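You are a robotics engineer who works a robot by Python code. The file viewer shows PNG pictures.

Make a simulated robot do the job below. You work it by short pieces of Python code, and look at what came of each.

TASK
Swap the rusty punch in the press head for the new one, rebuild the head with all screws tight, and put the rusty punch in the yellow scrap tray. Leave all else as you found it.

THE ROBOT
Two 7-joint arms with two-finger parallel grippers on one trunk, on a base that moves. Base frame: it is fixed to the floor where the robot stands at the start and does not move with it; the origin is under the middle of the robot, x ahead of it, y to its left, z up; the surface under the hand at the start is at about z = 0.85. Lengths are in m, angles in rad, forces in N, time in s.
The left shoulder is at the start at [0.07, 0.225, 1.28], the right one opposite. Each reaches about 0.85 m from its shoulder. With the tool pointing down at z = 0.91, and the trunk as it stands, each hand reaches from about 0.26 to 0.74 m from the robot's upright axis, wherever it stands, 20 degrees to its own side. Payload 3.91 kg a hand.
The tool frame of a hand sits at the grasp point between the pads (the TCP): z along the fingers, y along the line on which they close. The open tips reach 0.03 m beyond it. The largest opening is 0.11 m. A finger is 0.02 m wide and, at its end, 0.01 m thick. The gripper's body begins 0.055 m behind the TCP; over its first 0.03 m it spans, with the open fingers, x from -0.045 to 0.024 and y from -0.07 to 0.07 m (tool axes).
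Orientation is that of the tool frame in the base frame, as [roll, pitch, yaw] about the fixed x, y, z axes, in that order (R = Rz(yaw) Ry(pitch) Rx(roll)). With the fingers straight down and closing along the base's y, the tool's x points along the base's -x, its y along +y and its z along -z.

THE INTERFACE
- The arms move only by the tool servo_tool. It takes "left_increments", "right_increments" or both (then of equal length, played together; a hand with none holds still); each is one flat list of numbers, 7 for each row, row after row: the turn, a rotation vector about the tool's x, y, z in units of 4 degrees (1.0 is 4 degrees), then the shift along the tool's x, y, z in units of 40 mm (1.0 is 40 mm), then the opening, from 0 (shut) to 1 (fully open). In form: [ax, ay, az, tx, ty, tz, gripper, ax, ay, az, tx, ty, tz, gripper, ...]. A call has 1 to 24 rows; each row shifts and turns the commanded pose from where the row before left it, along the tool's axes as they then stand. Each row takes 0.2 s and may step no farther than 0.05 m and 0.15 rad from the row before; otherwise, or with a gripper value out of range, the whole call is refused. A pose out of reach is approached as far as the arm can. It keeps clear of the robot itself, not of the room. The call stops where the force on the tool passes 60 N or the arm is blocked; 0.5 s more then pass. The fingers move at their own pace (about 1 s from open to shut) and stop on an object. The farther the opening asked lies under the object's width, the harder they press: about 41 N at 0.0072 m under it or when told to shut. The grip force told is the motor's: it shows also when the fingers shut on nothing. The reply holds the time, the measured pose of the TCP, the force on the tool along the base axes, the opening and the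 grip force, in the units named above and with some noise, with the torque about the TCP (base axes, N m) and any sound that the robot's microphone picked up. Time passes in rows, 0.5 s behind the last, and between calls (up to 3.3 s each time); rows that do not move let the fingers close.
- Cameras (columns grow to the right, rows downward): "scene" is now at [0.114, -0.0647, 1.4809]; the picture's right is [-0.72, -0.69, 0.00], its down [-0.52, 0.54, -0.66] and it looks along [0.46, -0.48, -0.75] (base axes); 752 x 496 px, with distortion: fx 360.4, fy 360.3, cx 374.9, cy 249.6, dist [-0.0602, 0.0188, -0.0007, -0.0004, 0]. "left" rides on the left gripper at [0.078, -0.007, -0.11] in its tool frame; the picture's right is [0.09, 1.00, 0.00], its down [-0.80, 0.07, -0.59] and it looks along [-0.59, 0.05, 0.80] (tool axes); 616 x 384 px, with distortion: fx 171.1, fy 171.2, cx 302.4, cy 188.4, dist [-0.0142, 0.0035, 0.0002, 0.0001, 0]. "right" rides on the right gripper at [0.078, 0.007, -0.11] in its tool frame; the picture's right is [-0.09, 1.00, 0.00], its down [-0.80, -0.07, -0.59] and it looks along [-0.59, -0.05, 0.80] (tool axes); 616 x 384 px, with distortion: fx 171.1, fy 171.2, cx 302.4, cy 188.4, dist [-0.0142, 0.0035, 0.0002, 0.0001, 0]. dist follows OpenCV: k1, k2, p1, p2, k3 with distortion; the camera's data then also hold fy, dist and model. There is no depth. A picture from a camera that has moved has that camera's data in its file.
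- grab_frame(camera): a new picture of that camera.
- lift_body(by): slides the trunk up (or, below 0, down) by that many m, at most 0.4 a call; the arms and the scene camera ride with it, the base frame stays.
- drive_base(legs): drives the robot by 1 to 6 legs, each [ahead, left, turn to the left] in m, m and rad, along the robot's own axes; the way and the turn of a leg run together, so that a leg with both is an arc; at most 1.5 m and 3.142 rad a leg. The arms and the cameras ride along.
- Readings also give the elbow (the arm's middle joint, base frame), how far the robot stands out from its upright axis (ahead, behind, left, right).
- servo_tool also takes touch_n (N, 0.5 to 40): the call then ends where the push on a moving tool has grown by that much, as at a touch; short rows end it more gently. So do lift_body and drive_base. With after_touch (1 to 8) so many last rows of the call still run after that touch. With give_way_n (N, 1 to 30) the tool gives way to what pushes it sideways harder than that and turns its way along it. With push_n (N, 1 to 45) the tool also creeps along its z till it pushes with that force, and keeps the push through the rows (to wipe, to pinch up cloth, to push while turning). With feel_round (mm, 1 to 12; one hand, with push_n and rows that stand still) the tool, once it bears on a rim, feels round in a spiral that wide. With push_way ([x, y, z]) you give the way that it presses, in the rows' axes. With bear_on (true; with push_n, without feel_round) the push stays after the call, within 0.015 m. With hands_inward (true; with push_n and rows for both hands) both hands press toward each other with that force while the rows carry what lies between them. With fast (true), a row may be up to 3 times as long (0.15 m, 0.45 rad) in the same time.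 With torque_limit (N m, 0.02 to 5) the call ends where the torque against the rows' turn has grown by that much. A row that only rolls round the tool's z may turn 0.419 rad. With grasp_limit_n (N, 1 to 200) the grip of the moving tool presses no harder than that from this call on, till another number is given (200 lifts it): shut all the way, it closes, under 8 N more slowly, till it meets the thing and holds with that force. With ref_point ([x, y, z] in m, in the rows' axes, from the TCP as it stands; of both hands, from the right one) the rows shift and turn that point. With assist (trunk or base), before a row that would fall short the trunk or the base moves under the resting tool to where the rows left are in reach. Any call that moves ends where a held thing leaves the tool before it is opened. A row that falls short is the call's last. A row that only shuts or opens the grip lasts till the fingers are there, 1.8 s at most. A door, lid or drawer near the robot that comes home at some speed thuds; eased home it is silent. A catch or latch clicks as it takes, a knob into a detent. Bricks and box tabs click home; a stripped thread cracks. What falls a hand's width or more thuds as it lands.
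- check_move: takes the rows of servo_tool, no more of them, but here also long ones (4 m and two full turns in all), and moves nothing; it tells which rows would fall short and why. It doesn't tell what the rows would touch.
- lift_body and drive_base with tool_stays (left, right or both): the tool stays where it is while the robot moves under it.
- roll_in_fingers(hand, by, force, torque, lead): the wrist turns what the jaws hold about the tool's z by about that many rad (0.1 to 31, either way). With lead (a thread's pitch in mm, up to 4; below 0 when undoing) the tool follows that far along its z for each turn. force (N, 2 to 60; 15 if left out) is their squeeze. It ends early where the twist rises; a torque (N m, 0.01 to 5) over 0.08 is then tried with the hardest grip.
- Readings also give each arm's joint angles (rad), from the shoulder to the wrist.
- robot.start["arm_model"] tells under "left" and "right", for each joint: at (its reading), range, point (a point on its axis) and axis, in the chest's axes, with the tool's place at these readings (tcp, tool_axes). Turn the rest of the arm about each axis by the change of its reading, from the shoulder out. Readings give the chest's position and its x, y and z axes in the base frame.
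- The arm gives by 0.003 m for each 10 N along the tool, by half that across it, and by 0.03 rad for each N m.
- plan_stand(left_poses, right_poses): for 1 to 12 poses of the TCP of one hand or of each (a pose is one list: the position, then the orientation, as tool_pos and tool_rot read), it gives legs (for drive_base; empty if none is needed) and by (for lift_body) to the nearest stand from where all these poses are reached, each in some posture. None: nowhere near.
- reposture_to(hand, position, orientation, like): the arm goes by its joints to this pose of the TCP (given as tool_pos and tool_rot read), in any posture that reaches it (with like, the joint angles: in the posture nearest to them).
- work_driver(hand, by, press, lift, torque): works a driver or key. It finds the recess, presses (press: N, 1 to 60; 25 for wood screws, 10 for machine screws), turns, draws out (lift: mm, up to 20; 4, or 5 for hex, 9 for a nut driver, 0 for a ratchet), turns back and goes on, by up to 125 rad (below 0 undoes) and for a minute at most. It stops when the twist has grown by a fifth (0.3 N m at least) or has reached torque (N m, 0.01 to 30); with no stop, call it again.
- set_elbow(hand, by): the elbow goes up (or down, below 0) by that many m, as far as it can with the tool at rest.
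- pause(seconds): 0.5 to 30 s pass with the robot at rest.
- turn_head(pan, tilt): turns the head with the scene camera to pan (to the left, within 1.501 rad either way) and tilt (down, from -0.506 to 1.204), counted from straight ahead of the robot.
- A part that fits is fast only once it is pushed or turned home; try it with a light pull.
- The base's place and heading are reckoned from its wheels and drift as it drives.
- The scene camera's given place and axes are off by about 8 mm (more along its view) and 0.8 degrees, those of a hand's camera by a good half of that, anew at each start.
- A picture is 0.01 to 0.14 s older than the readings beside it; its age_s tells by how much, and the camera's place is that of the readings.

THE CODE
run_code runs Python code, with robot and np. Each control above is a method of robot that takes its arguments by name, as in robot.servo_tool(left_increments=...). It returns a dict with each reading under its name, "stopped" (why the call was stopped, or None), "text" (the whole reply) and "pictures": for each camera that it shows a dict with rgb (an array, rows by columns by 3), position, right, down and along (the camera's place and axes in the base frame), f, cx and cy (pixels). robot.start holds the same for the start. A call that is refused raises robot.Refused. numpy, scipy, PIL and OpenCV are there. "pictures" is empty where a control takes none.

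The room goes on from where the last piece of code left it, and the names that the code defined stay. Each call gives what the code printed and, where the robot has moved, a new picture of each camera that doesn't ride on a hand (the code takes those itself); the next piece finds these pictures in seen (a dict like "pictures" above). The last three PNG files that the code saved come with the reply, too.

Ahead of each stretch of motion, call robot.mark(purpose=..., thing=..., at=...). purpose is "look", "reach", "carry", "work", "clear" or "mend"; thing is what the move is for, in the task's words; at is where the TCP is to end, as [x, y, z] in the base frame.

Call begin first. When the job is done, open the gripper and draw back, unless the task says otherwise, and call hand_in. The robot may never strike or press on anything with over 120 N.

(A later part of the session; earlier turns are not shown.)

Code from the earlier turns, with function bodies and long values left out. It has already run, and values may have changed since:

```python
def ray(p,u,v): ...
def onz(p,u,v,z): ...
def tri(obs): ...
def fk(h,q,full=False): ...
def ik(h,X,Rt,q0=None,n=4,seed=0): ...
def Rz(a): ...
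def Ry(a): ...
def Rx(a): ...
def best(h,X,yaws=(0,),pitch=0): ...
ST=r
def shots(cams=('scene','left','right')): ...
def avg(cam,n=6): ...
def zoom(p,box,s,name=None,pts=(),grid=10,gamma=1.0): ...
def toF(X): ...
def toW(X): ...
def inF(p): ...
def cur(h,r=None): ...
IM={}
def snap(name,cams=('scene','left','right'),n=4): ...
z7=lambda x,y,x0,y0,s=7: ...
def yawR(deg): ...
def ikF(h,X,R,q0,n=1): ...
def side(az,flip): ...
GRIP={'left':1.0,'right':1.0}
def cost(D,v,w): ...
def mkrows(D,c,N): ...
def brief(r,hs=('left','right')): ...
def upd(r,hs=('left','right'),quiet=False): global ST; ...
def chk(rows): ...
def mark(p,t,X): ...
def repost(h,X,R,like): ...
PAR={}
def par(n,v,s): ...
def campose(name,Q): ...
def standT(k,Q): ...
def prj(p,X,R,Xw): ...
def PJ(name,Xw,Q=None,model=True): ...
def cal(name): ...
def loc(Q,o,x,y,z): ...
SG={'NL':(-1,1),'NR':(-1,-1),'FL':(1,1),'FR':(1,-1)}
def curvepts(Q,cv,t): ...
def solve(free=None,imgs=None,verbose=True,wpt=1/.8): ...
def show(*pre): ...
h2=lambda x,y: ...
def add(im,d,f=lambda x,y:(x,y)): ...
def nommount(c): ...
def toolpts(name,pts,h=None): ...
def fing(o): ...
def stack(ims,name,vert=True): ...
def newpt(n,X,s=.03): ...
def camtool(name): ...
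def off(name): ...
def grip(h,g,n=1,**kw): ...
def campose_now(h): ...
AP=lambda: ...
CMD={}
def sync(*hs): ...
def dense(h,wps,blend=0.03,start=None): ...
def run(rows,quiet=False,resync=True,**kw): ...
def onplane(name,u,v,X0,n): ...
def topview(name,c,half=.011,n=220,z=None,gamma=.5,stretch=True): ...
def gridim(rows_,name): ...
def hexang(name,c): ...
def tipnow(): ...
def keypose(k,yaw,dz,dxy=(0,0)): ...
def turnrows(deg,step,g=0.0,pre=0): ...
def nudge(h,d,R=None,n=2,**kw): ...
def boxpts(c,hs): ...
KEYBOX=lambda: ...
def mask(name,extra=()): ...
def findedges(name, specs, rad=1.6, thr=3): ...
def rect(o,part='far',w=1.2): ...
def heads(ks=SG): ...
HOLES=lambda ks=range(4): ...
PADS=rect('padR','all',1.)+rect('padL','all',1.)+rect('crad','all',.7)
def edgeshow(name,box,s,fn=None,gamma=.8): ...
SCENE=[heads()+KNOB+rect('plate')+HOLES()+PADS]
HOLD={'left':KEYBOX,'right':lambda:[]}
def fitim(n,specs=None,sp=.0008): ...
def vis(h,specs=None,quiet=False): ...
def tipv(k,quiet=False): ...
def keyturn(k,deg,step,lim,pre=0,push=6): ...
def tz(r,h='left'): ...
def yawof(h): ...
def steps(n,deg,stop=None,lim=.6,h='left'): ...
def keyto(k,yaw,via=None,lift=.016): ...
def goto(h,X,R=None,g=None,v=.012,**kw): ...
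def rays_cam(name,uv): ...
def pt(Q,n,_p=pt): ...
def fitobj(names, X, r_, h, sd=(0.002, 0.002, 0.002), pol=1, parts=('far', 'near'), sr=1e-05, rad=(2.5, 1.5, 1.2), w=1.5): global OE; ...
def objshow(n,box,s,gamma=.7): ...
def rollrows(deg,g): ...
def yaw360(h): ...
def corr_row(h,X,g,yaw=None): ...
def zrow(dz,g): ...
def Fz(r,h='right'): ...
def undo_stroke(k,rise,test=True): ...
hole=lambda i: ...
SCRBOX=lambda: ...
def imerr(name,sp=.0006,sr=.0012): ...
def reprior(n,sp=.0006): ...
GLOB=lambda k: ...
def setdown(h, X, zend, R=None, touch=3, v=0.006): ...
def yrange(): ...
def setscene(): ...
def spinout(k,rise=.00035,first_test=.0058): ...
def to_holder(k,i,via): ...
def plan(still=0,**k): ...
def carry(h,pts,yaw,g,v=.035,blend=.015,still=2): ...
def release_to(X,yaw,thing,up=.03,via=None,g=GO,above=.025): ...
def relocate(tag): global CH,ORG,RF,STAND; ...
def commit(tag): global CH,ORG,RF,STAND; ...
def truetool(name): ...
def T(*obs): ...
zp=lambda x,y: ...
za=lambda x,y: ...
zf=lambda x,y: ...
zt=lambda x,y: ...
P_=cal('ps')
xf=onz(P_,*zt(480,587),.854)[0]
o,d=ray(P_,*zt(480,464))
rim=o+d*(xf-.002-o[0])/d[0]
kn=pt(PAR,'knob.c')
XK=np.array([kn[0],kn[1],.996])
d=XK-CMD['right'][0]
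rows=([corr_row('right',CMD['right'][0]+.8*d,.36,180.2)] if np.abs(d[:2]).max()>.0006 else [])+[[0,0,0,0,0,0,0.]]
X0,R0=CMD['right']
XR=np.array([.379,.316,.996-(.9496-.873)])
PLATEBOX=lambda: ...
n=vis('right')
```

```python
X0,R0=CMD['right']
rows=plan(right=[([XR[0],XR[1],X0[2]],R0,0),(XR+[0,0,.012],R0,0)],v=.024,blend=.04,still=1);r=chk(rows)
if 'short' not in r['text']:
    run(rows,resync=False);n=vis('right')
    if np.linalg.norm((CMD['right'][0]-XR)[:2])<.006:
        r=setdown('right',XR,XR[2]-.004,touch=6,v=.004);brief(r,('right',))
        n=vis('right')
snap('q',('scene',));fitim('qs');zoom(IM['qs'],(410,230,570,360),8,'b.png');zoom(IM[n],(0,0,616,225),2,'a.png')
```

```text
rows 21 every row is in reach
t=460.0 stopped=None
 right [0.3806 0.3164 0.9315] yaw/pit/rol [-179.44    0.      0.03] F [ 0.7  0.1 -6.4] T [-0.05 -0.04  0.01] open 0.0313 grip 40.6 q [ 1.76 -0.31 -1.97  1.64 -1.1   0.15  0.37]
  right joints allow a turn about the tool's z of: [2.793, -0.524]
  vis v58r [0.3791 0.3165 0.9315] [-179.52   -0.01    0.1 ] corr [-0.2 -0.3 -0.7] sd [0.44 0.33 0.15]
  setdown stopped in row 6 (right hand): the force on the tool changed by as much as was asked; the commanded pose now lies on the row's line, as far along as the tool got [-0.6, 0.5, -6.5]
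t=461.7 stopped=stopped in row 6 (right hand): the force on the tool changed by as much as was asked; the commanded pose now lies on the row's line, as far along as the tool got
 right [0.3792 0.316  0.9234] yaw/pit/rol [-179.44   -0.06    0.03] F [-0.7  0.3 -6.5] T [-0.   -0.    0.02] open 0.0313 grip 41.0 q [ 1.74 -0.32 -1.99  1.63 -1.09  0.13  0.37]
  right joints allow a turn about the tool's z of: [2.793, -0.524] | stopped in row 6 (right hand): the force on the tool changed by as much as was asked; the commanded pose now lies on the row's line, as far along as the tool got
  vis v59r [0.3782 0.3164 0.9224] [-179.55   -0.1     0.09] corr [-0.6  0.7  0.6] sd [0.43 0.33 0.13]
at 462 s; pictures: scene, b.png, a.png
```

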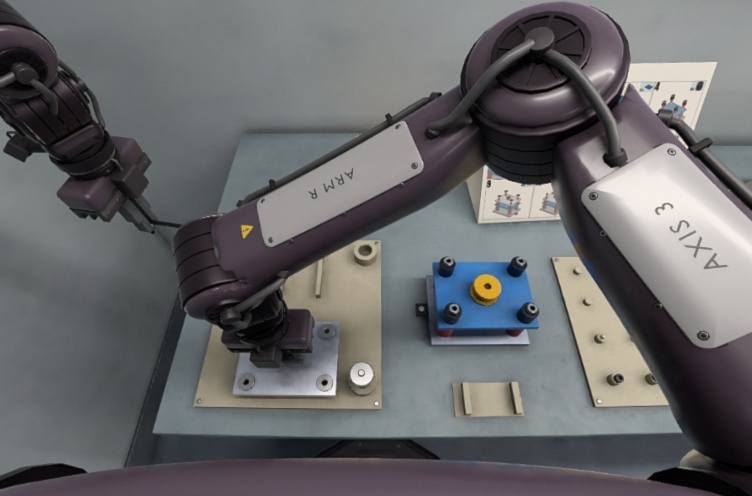

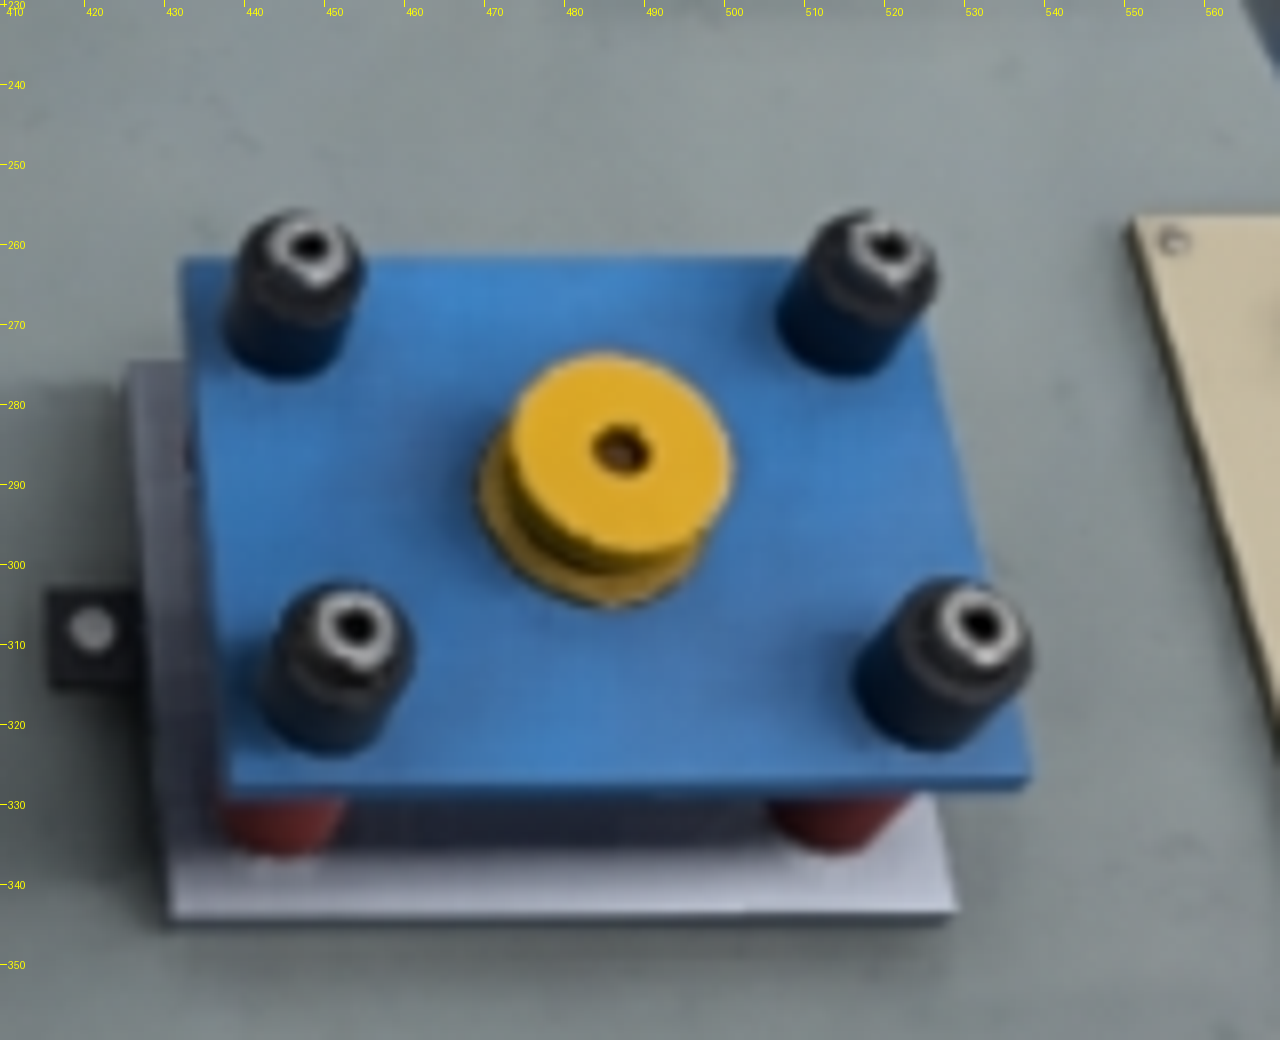

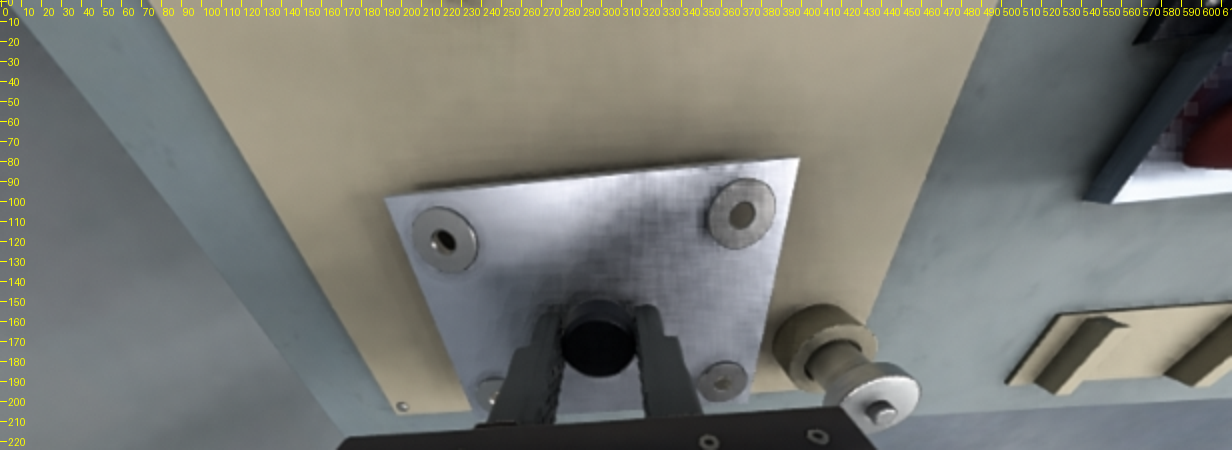

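```python
r=run({'right':np.array([zrow(-.001,0),zrow(-.001,0),zrow(0,0),zrow(0,0)],float)},resync=False)
print(r['right_mean force'])
if r['right_mean force'][2]<-2.5:
    r=run({'right':np.array([zrow(-.0015,0),zrow(0,0),zrow(0,0)],float)},resync=False);print(r['right_mean force'])
n=vis('right');PLATEPARK=CMD['right']
# landmarks on the open press
for o,z,hx,hy in(('blue',.9255,.06,.08),('bas',.864,.065,.085)):
    par(o+'x',PAR['platex'],.002);par(o+'y',PAR['platey'],.002);par(o+'z',z,.006);par(o+'a',.003,.005);par(o+'hx',hx,.005);par(o+'hy',hy,.005)
par('postz',.9565,.002);par('postr',.0035,.001);par('px',PAR['platex'],.0002);par('py',PAR['platey'],.0002);par('pa',PAR['platea'],.001)
def pt(Q,n,_p=pt):
    o,k=n.split('.') if '.' in n and ':' not in n else ('','')
    if o in('blue','bas'): return loc(Q,o,SG[k][0]*Q[o+'hx'],SG[k][1]*Q[o+'hy'],Q[o+'z'])
    if o=='post': return loc(Q,'p',SG[k][0]*Q['sx'],SG[k][1]*Q['sy'],Q['postz'])
    return _p(Q,n)
zq=lambda x,y:z7(x,y,410,230,8)
add('qs',{'blue.FL':(180,258),'blue.NL':(226,783),'blue.NR':(1032,775),'bas.FL':(128,362),'bas.NL':(170,917),'bas.NR':(958,909),'post.FL':(309,246),'post.FR':(887,246),'post.NL':(356,626),'post.NR':(980,624)},zq)
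add('br',{'blue.NR':(787,59),'bas.NR':(985,24)},lambda x,y:z7(x,y,0,55,5))
add('fr',{'blue.NL':(293,120)},lambda x,y:z7(x,y,90,90,6))
add('v57r',{'blue.FL':(380,233),'blue.FR':(965,175),'bas.FL':(425,191),'bas.FR':(924,140)},lambda x,y:z7(x,y,130,30,4))
add('gl',{'bas.NL':(797,92),'bas.NR':(213,370)},lambda x,y:z7(x,y,240,100,8))
solve(free=lambda k:k[:4] in('blue','post') or k[:3]=='bas',imgs=['qs','br','fr','v57r','gl']);show('blue','bas','post')
P_=cal('qs');c=pt(PAR,'knob.c')
for nm,uv in(('ring top',(621,451)),):
    o,d=ray(P_,*zq(*uv));t=((c-o)[:2]@d[:2])/(d[:2]@d[:2]);X=o+d*t;print(nm,X,'dia',np.linalg.norm(onz(P_,*zq(510,440),X[2])-onz(P_,*zq(733,463),X[2])))
```

```text
t=462.5 stopped=None
 right [0.3792 0.316  0.9233] yaw/pit/rol [-179.44    0.     -0.03] F [-0.1  1.  -2.3] T [-0.16 -0.09  0.07] open 0.0313 grip 41.4 q [ 1.74 -0.32 -1.99  1.63 -1.09  0.13  0.36]
  right joints allow a turn about the tool's z of: [2.793, -0.349]
[-0.67, 0.12, -1.16]
  vis v60r [0.3782 0.3162 0.9224] [-179.55   -0.02    0.04] corr [-0.6  0.6  0.6] sd [0.43 0.33 0.13]
{'br': 0.34, 'fr': 0.13, 'gl': 0.14, 'qs': 0.2, 'v57r': 0.09}
bluex=0.4755(0.4) bluey=-0.0034(0.4) bluez=0.9206(1.1) bluea=0.0017(3.0) bluehx=0.0599(0.4) bluehy=0.0800(0.5)
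basx=0.4752(0.5) basy=-0.0038(0.4) basz=0.8613(1.8) basa=0.0041(3.2) bashx=0.0671(0.5) bashy=0.0845(0.5)
postz=0.9565(1.0) postr=0.0035(1.0)
ring top [ 0.475  -0.0036  0.9468] dia 0.044555076390878405
at 463 s; pictures: scene
```

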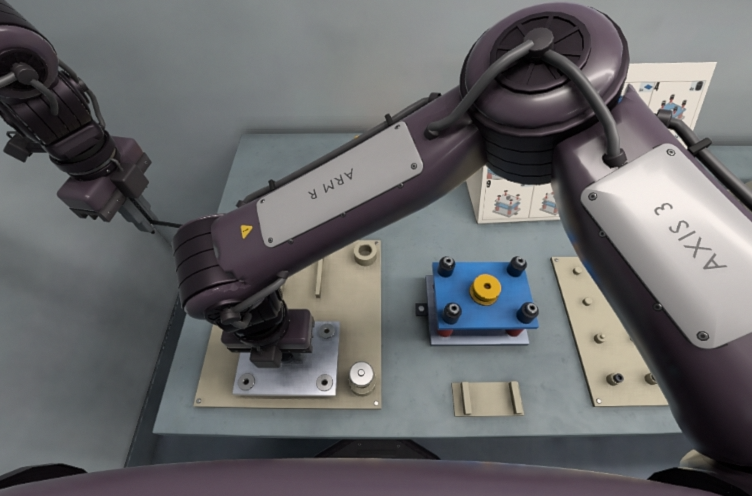

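```python
POSTS=[(('C','post.'+k,'postr'),'all',1,1.2) for k in SG]
OPEN=rect('blue')+rect('bas')+POSTS+PADS
SCENE[0]=OPEN
C=pt(PAR,'knob.c')*[1,1,0]
X0,R0=CMD['right'];mark('clear','top plate',X0+[0,0,.05]);grip('right',.42,quiet=True,resync=False);HOLD['right']=lambda:[]
XR=C+[0,0,.995];mark('reach','yellow ring',XR)
run(plan(right=[(X0+[0,0,.085],R0,.45),(XR+[0,0,.025],yawR(180),.53),(XR,yawR(180),.53)],v=.035,blend=.035,still=2),resync=False,quiet=True)
n=vis('right');edgeshow(n,(180,40,420,225),5,'a.png')
snap('r',('scene',));zoom(IM['rs'],(220,310,400,410),6,'b.png')
```

```text
vis v61r [ 0.4763 -0.0056  0.993 ] [179.75  -0.04   0.14] corr [ 0.7 -0.1 -0.1] sd [0.22 0.15 0.14]
at 468 s; pictures: scene, a.png, b.png
```

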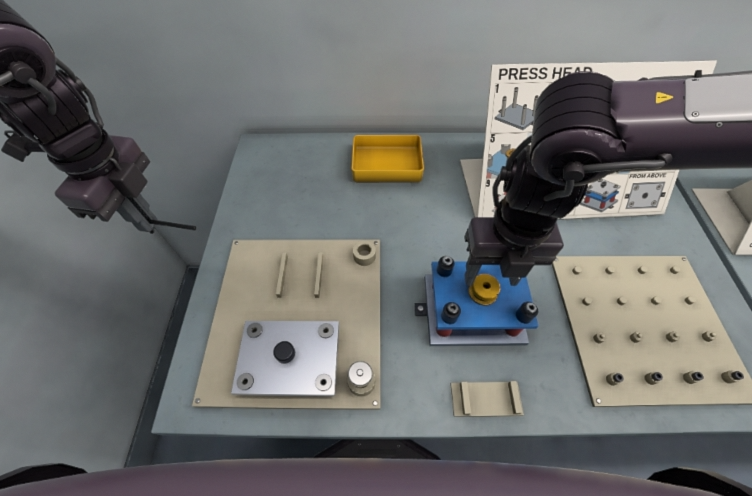

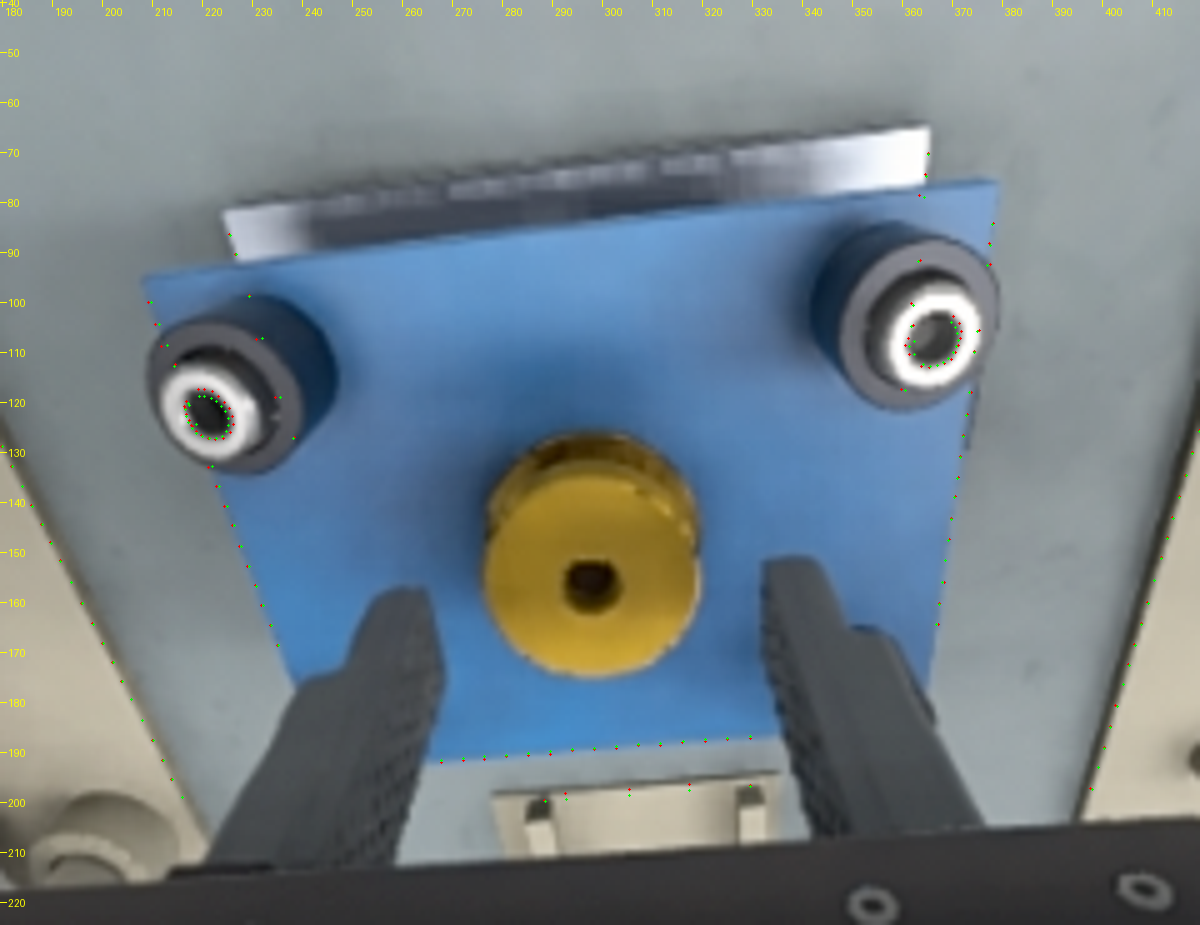

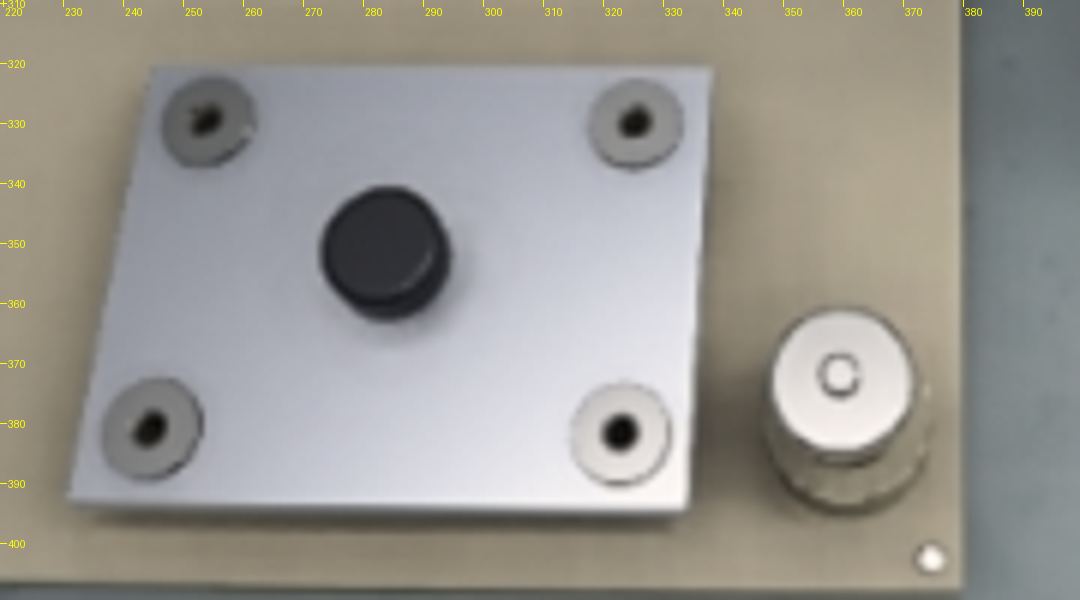

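```python
X=fitobj([n,'qs'],C+[0,0,.948],.022,.01,sd=(.001,.001,.002),pol=0,parts=('far',None),sr=.001,rad=(1.5,1.2));print(X,PAR['or'])
XR=np.array([X[0],X[1],X[2]+.0212])
mark('reach','yellow ring',XR);goto('right',XR,yawR(180),.5,v=.01)
n=vis('right');d=XR-CMD['right'][0];print(d*1e3)
rows=([corr_row('right',CMD['right'][0]+.8*d,.47,180)] if np.abs(d).max()>.0008 else [])+[[0,0,0,0,0,0,.355]]
run({'right':np.array(rows,float)},resync=False)
n=vis('right');RINGPICK=CMD['right'];RPN=n
RINGBOX=lambda:[((0,0,.026),(.023,.023,.006))];HOLD['right']=RINGBOX
RPARK=np.array([.475,.205,PAR['padRz']+(RINGPICK[0][2]-.938)])
mark('carry','yellow ring to the pad',RPARK)
X0,R0=CMD['right'];run(plan(right=[(X0+[0,0,.035],R0,GRIP['right'])],v=.012),resync=False)
n=vis('right')
stack([zoom(IM[k],(255,110,345,200),7,gamma=.7) for k in(RPN,n)],'a.png',False)
```

```text
[ 0.4753 -0.0038  0.9468] 0.021616688226265442
  vis v62r [ 0.4737 -0.0028  0.9676] [-179.76   -0.18   -0.2 ] corr [-0.8  0.9  0. ] sd [0.18 0.14 0.13]
[ 1.6294 -0.9263  0.4322]
t=471.1 stopped=None
 right [ 0.4755 -0.0034  0.9695] yaw/pit/rol [179.81  -0.06   0.26] F [ 0.1 -0.6  0.2] T [ 0.03  0.02 -0.01] open 0.0432 grip 20.2 q [ 1.96  0.74 -2.19  2.1  -1.13  0.08 -0.28]
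  right joints allow a turn about the tool's z of: [3.316, -2.793]
  vis v63r [ 0.4747 -0.0038  0.9683] [179.83   0.02   0.25] corr [ 0.5 -0.9 -0.5] sd [0.19 0.14 0.13]
t=472.7 stopped=None
 right [ 0.4766 -0.0033  1.0035] yaw/pit/rol [179.81  -0.06   0.26] F [-0.  -0.3 -0.2] T [-0.01  0.01  0.01] open 0.0430 grip 19.8 q [ 2.04  0.76 -2.14  2.13 -1.2   0.15 -0.27]
  right joints allow a turn about the tool's z of: [3.316, -2.793]
  vis v64r [ 0.4763 -0.0039  1.0035] [179.82  -0.03   0.25] corr [ 0.2 -0.  -0.4] sd [0.25 0.16 0.15]
at 473 s; pictures: scene, a.png
```

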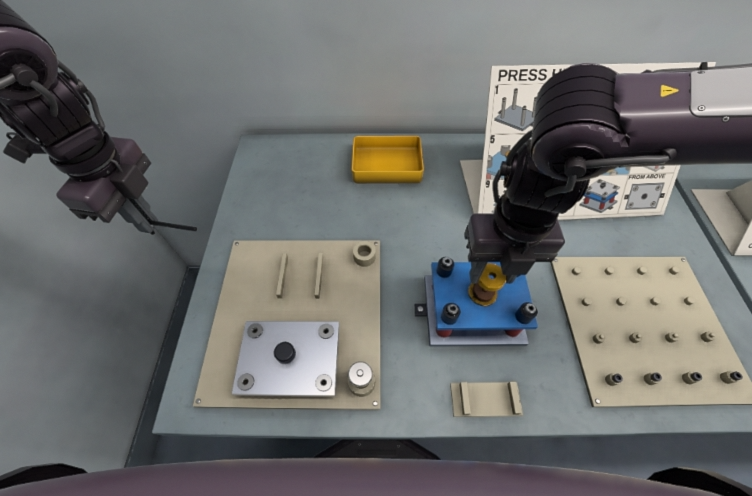

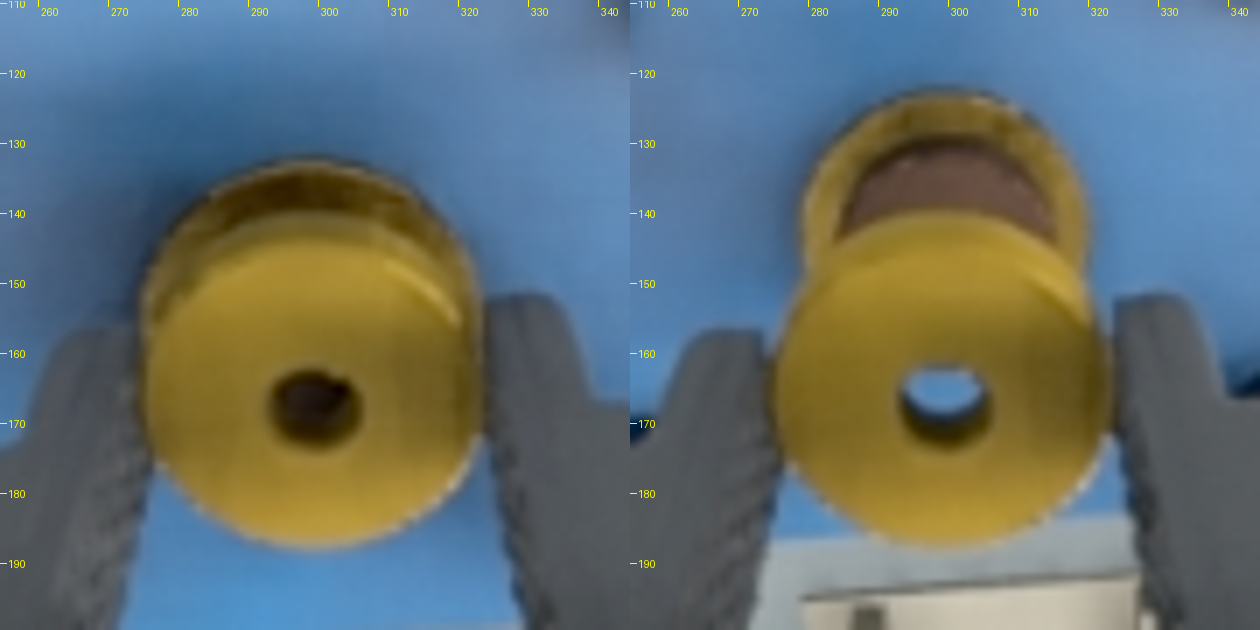

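```python
X0,R0=CMD['right'];g=GRIP['right']
run(plan(right=[([RPARK[0],RPARK[1],X0[2]],R0,g),(RPARK+[0,0,.010],R0,g)],v=.035,blend=.04),resync=False,quiet=True)
SCENE[0]=OPEN
n=vis('right')
r=setdown('right',CMD['right'][0],RPARK[2]-.004,touch=3,v=.005)
n=vis('right');RINGPARK=CMD['right']
snap('s',('scene',));fitim('ss');zoom(IM['ss'],(420,245,550,345),9,'b.png');zoom(IM[n],(255,110,345,200),7,'a.png',gamma=.7)
```

```text
vis v65r [0.4765 0.205  0.8982] [179.91  -0.02   0.27] corr [ 2.2 -0.2  0.9] sd [0.4  0.19 0.15]
  setdown stopped in row 5 (right hand): the force on the tool changed by as much as was asked; the commanded pose now lies on the row's line, as far along as the tool got [0.1, 0.5, -0.1]
  vis v66r [0.4739 0.2057 0.8901] [179.85  -0.07   0.29] corr [ 0.  -0.6 -0.4] sd [0.39 0.18 0.14]
at 477 s; pictures: scene, b.png, a.png
```

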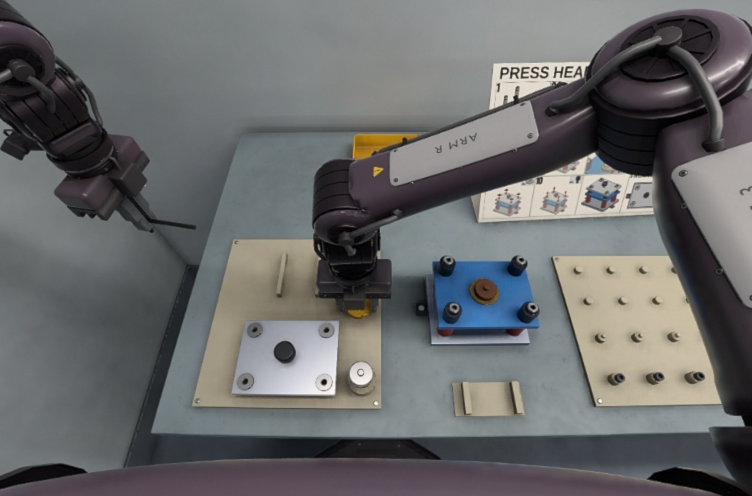

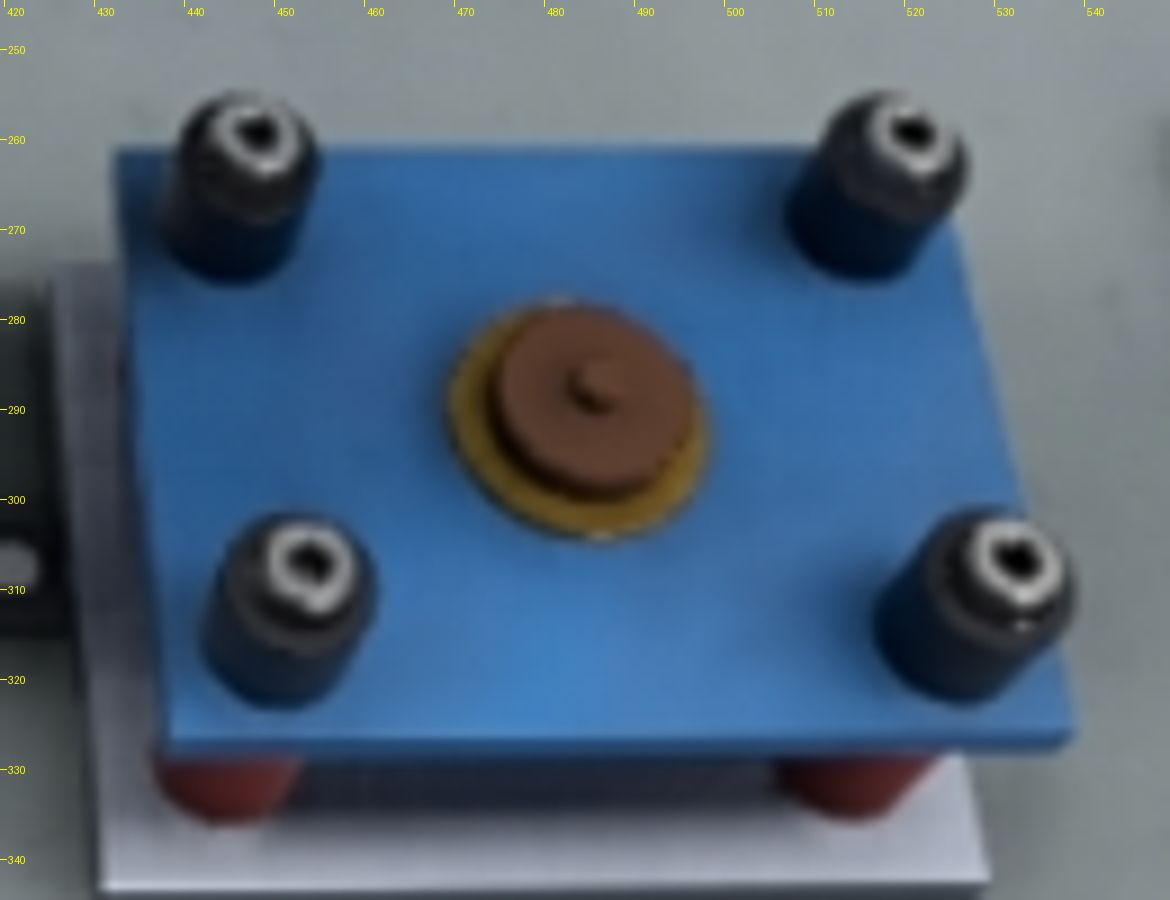

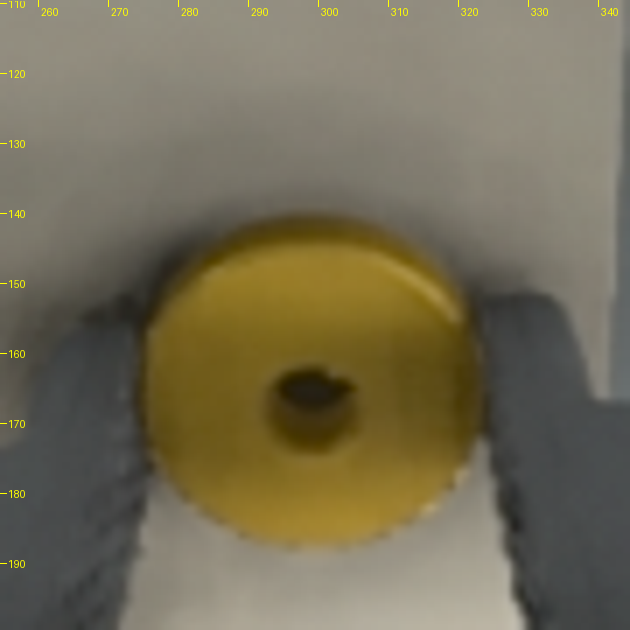

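```python
X0,R0=CMD['right'];mark('clear','yellow ring',X0+[0,0,.05]);grip('right',.48,quiet=True,resync=False);HOLD['right']=lambda:[]
XR=C+[0,0,.99];mark('reach','rusty punch',XR)
run(plan(right=[(X0+[0,0,.125],R0,.47),(XR+[0,0,.025],yawR(180),.45),(XR,yawR(180),.45)],v=.035,blend=.035,still=2),resync=False,quiet=True)
n=vis('right')
X=fitobj([n,'ss'],C+[0,0,.937],.018,.009,sd=(.001,.001,.003),pol=0,parts=('far',None),sr=.001,rad=(1.5,1.2));print('head top',X,PAR['or']);PH=X.copy()
a=objshow(n,(265,115,335,185),12)
X=fitobj([n,'ss'],C+[0,0,.926],.024,.005,sd=(.001,.001,.003),pol=0,parts=('near',None),sr=.002,rad=(1.5,1.2));print('flange',X,PAR['or'])
a.save('a.png')
zoom(IM['v59r'],(380,140,470,220),10,'b.png',gamma=.7);zoom(IM['il'],(120,30,215,110),10,'c.png',gamma=.7)
def leanR(az,th): return Rz(np.radians(az))@Ry(-np.radians(th))@yawR(180)
for th in(45,55,62):
  for dz in(0,.06,.12):
    R=leanR(13,th);X=np.array([.815,.125,.897])-R[:,2]*.025
    q,e,mg=ikF('right',X+[0,0,dz],R,np.array([1.3,0,-1.8,.6,-.5,0,0]),n=2);print(th,dz,q.round(2),round(e,4),round(mg,2))
```

```text
vis v67r [ 0.4746 -0.0039  0.9903] [179.95  -0.05  -0.23] corr [ 0.3 -1.3 -1. ] sd [0.22 0.15 0.15]
head top [ 0.4747 -0.004   0.9367] 0.017437043444254032
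flange [ 0.4751 -0.0031  0.9227] 0.023931497145848288
45 0 [ 1.36  0.29 -1.84  1.05 -0.48 -0.39 -1.17] 0.0 0.7
45 0.06 [ 1.46  0.35 -1.79  1.16 -0.61 -0.4  -1.11] 0.0 0.75
45 0.12 [ 1.61  0.36 -1.82  1.23 -0.72 -0.35 -1.01] 0.0 0.75
55 0 [ 1.29  0.36 -1.87  1.15 -0.2  -0.51 -1.28] 0.0 0.7
55 0.06 [ 1.48  0.4  -1.94  1.28 -0.33 -0.52 -1.11] 0.0 0.63
55 0.12 [ 1.55  0.45 -1.83  1.36 -0.48 -0.52 -1.09] 0.0 0.73
62 0 [ 1.23  0.38 -1.88  1.16  0.02 -0.56 -1.4 ] 0.0 0.69
62 0.06 [ 1.44  0.42 -2.    1.32 -0.12 -0.6  -1.19] 0.0 0.57
62 0.12 [ 1.54  0.48 -1.93  1.42 -0.27 -0.61 -1.14] 0.0 0.64
at 482 s; pictures: scene, a.png, b.png, c.png
```

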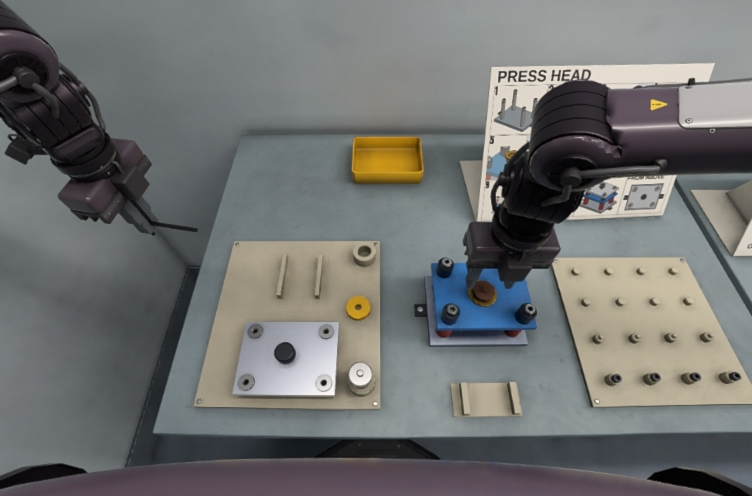

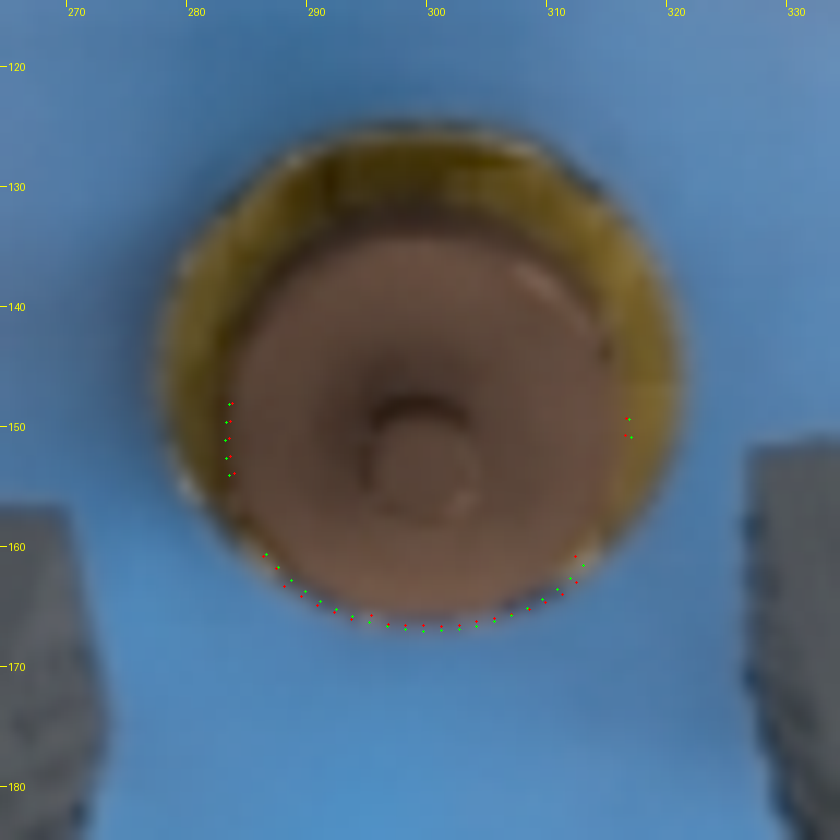

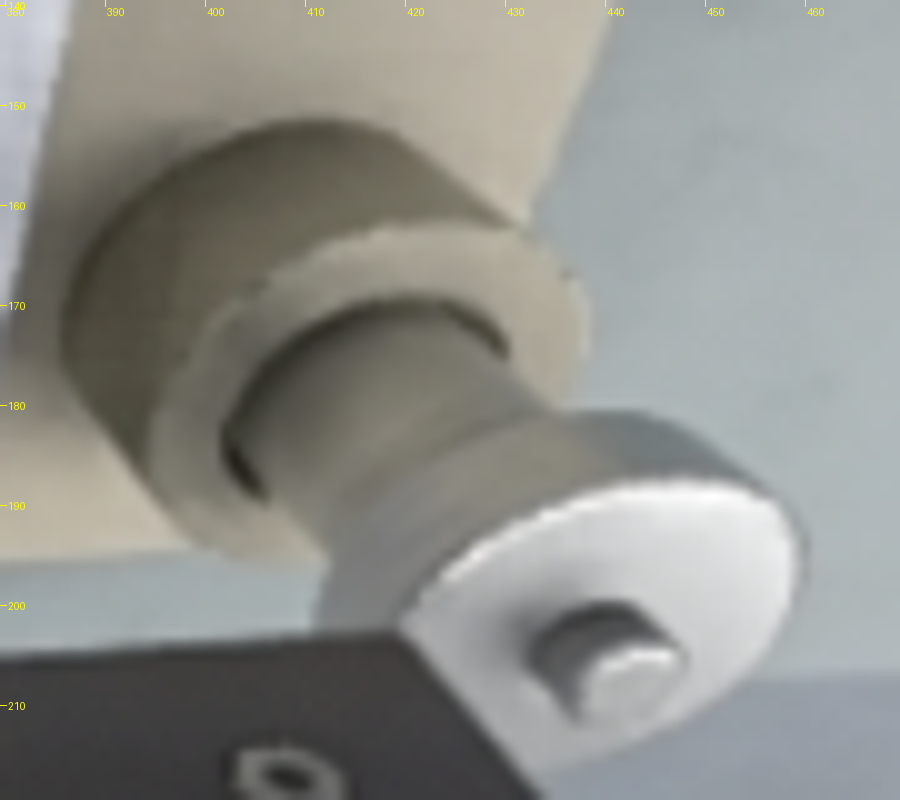

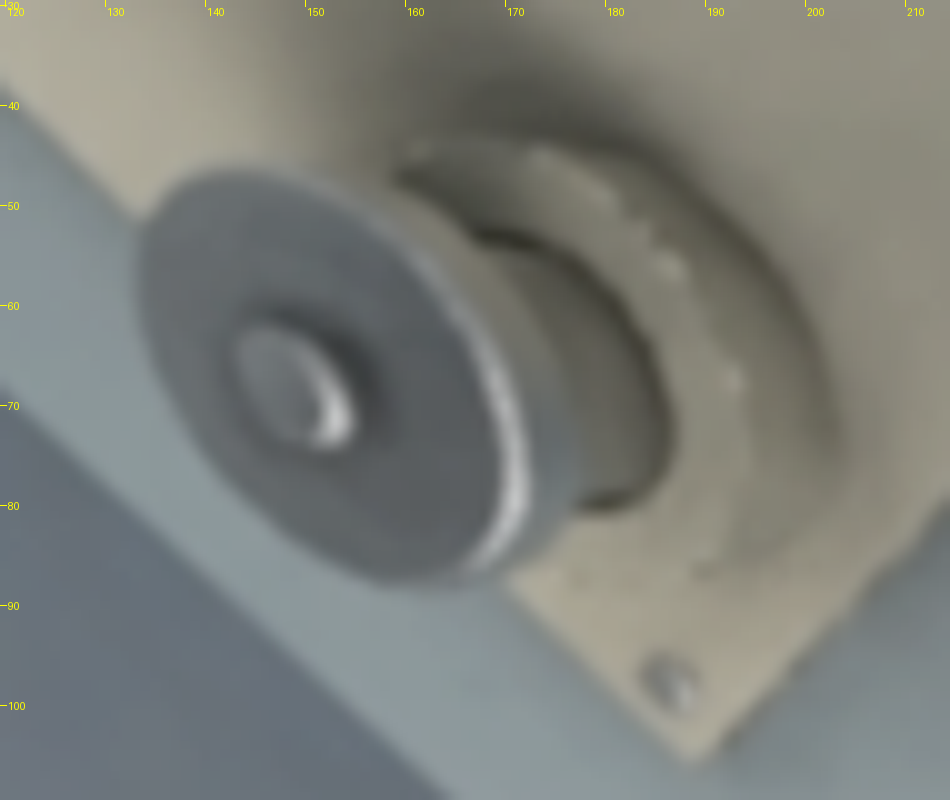

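```python
XR=np.array([C[0],C[1],PH[2]+.0218])
mark('reach','rusty punch',XR);goto('right',XR,yawR(180),.42,v=.01)
n=vis('right');d=XR-CMD['right'][0];print(d*1e3)
rows=([corr_row('right',CMD['right'][0]+.8*d,.39,180)] if np.abs(d).max()>.0008 else [])+[[0,0,0,0,0,0,0]]
run({'right':np.array(rows,float)},resync=False)
n=vis('right');PUNCHPICK=CMD['right'];PUN=n
PUNCHBOX=lambda:[((0,0,.025),(.019,.019,.008)),((0,0,.056),(.013,.013,.027))];HOLD['right']=PUNCHBOX
mark('carry','rusty punch to the scrap tray',[.795,.12,.912])
X0,R0=CMD['right'];run(plan(right=[(X0+[0,0,.07],R0,0)],v=.005,still=2),touch_n=12,resync=False)
n=vis('right')
stack([zoom(IM[k],(255,100,345,200),7,gamma=.7) for k in(PUN,n)],'a.png',False)
snap('s2',('scene',));zoom(IM['s2s'],(420,225,550,345),8,'b.png')
```

```text
vis v68r [ 0.4756 -0.0039  0.9573] [179.94   0.17  -0.06] corr [-0.1 -1.  -1. ] sd [0.17 0.13 0.12]
[-0.6226  0.19    1.2252]
t=484.2 stopped=None
 right [ 0.4762 -0.0038  0.9595] yaw/pit/rol [179.98   0.    -0.26] F [-1.   0.3  1.7] T [ 0.09 -0.01  0.02] open 0.0353 grip 41.0 q [ 1.93  0.74 -2.21  2.08 -1.1   0.04 -0.3 ]
  right joints allow a turn about the tool's z of: [3.316, -2.793]
  vis v69r [ 0.4751 -0.0033  0.9591] [180.     0.02  -0.12] corr [-0.4  1.4  0.2] sd [0.21 0.14 0.12]
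t=488.2 stopped=None
 right [ 0.4762 -0.003   1.0295] yaw/pit/rol [-179.96   -0.11   -0.03] F [-0.1 -0.7 -1.9] T [ 0.03 -0.02  0.02] open 0.0353 grip 41.2 q [ 2.07  0.78 -2.11  2.15 -1.24  0.2  -0.26]
  right joints allow a turn about the tool's z of: [3.316, -2.793]
  vis v70r [ 0.4756 -0.0034  1.0289] [179.95  -0.02   0.02] corr [ 1.8 -0.9  0.2] sd [0.27 0.18 0.16]
at 488 s; pictures: scene, a.png, b.png
```

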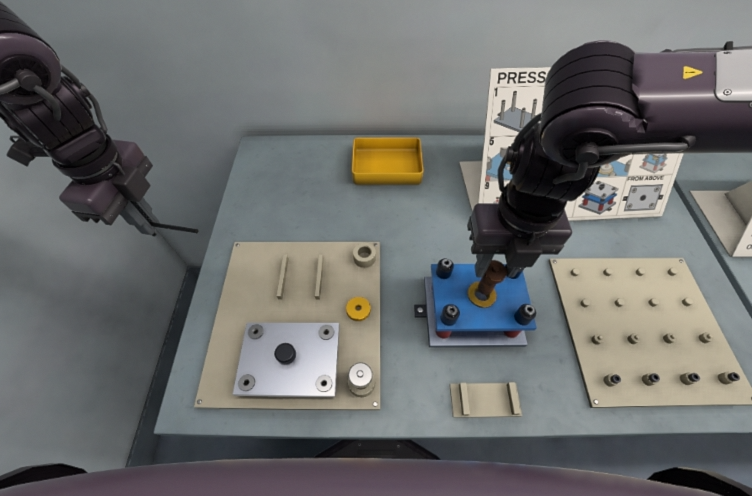

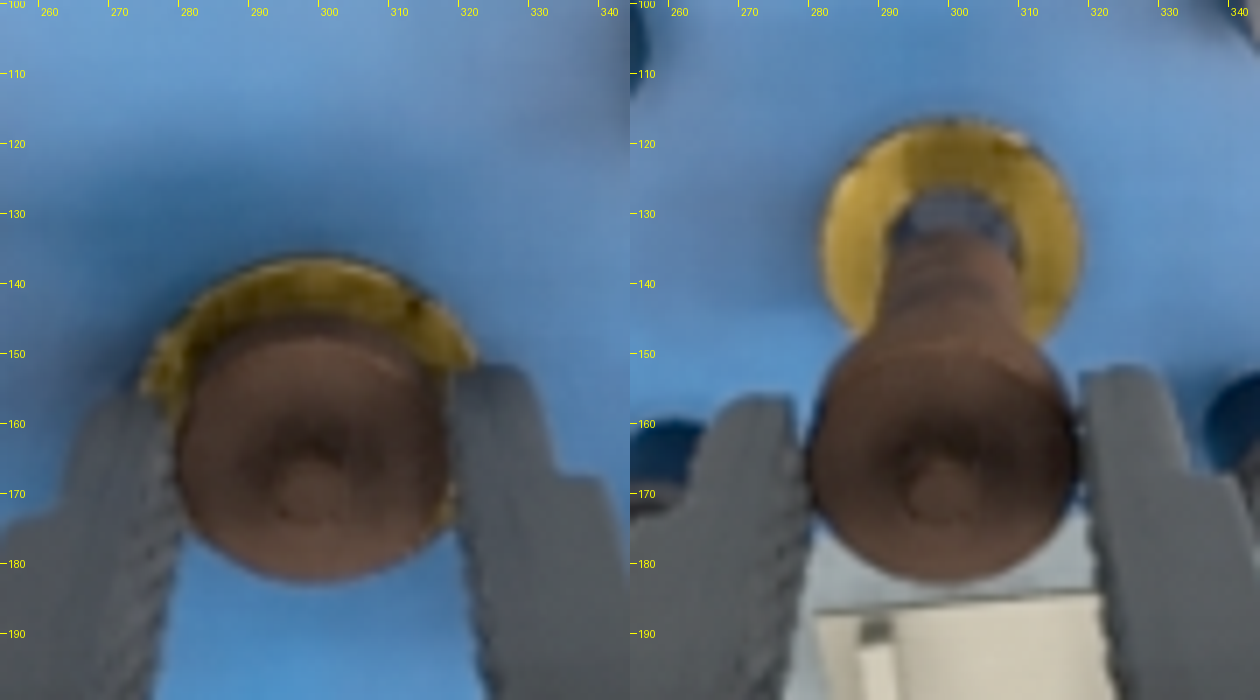

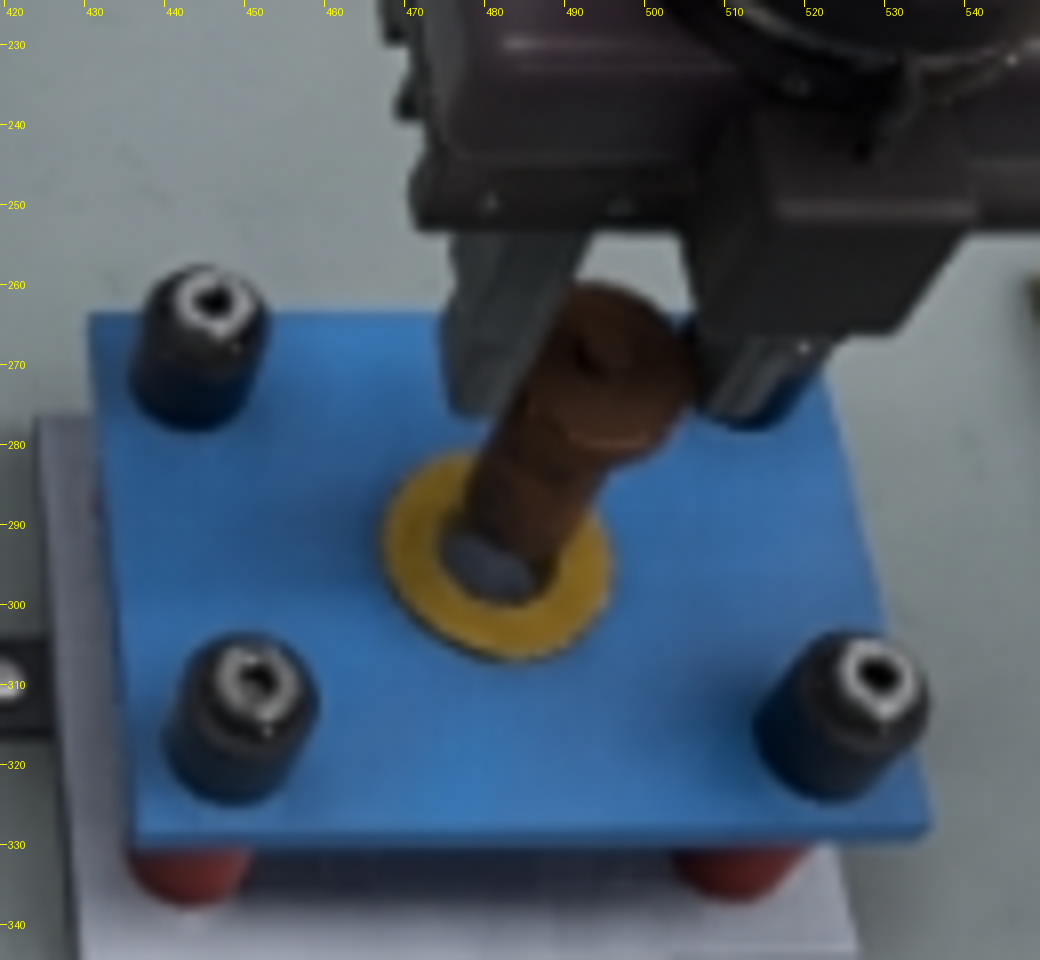

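```python
RT=leanR(13,58);XT=np.array([.802,.128,.911]);X0,R0=CMD['right']
rows=plan(right=[(X0+[0,0,.045],R0,0),([.62,.09,1.05],leanR(10,30),0),(XT+[0,0,.075],RT,0),(XT+[0,0,.035],RT,0)],v=.035,blend=.03,still=1);r=chk(rows)
if 'short' not in r['text']:
    run(rows);print(ST['right_elbow'],toF(ST['right_elbow']))
    snap('t',('right','scene'));X,R=camtool('tr');tipP=X+R[:,2]*.0825
    pts=[tipP,[tipP[0],tipP[1],.857],[.783,.2275,.895],[.783,.072,.895],[.898,.2285,.895],[.898,.072,.895]]
    zoom(IM['tr'],(130,40,480,225),4,'a.png',pts=PJ('tr',pts));zoom(IM['ts'],(330,100,480,220),8,'b.png',pts=PJ('ts',pts))
```

```text
rows 17 every row is in reach
t=492.5 stopped=None
 right [0.8009 0.1303 0.947 ] yaw/pit/rol [-166.38   57.81    0.49] F [-0.2 -0.1 -2.6] T [-0.03  0.14 -0.01] open 0.0353 grip 41.0 q [ 1.55  0.28 -2.21  1.23 -0.19 -0.52 -0.92]
  right joints allow a turn about the tool's z of: [4.887, -2.443]
   cam-derived right [0.8005 0.1295 0.9477] [-166.55   57.9     0.42]
[0.4701, -0.5143, 1.2615] [ 0.4368 -0.1143  1.2615]
at 492 s; pictures: scene, a.png, b.png
```

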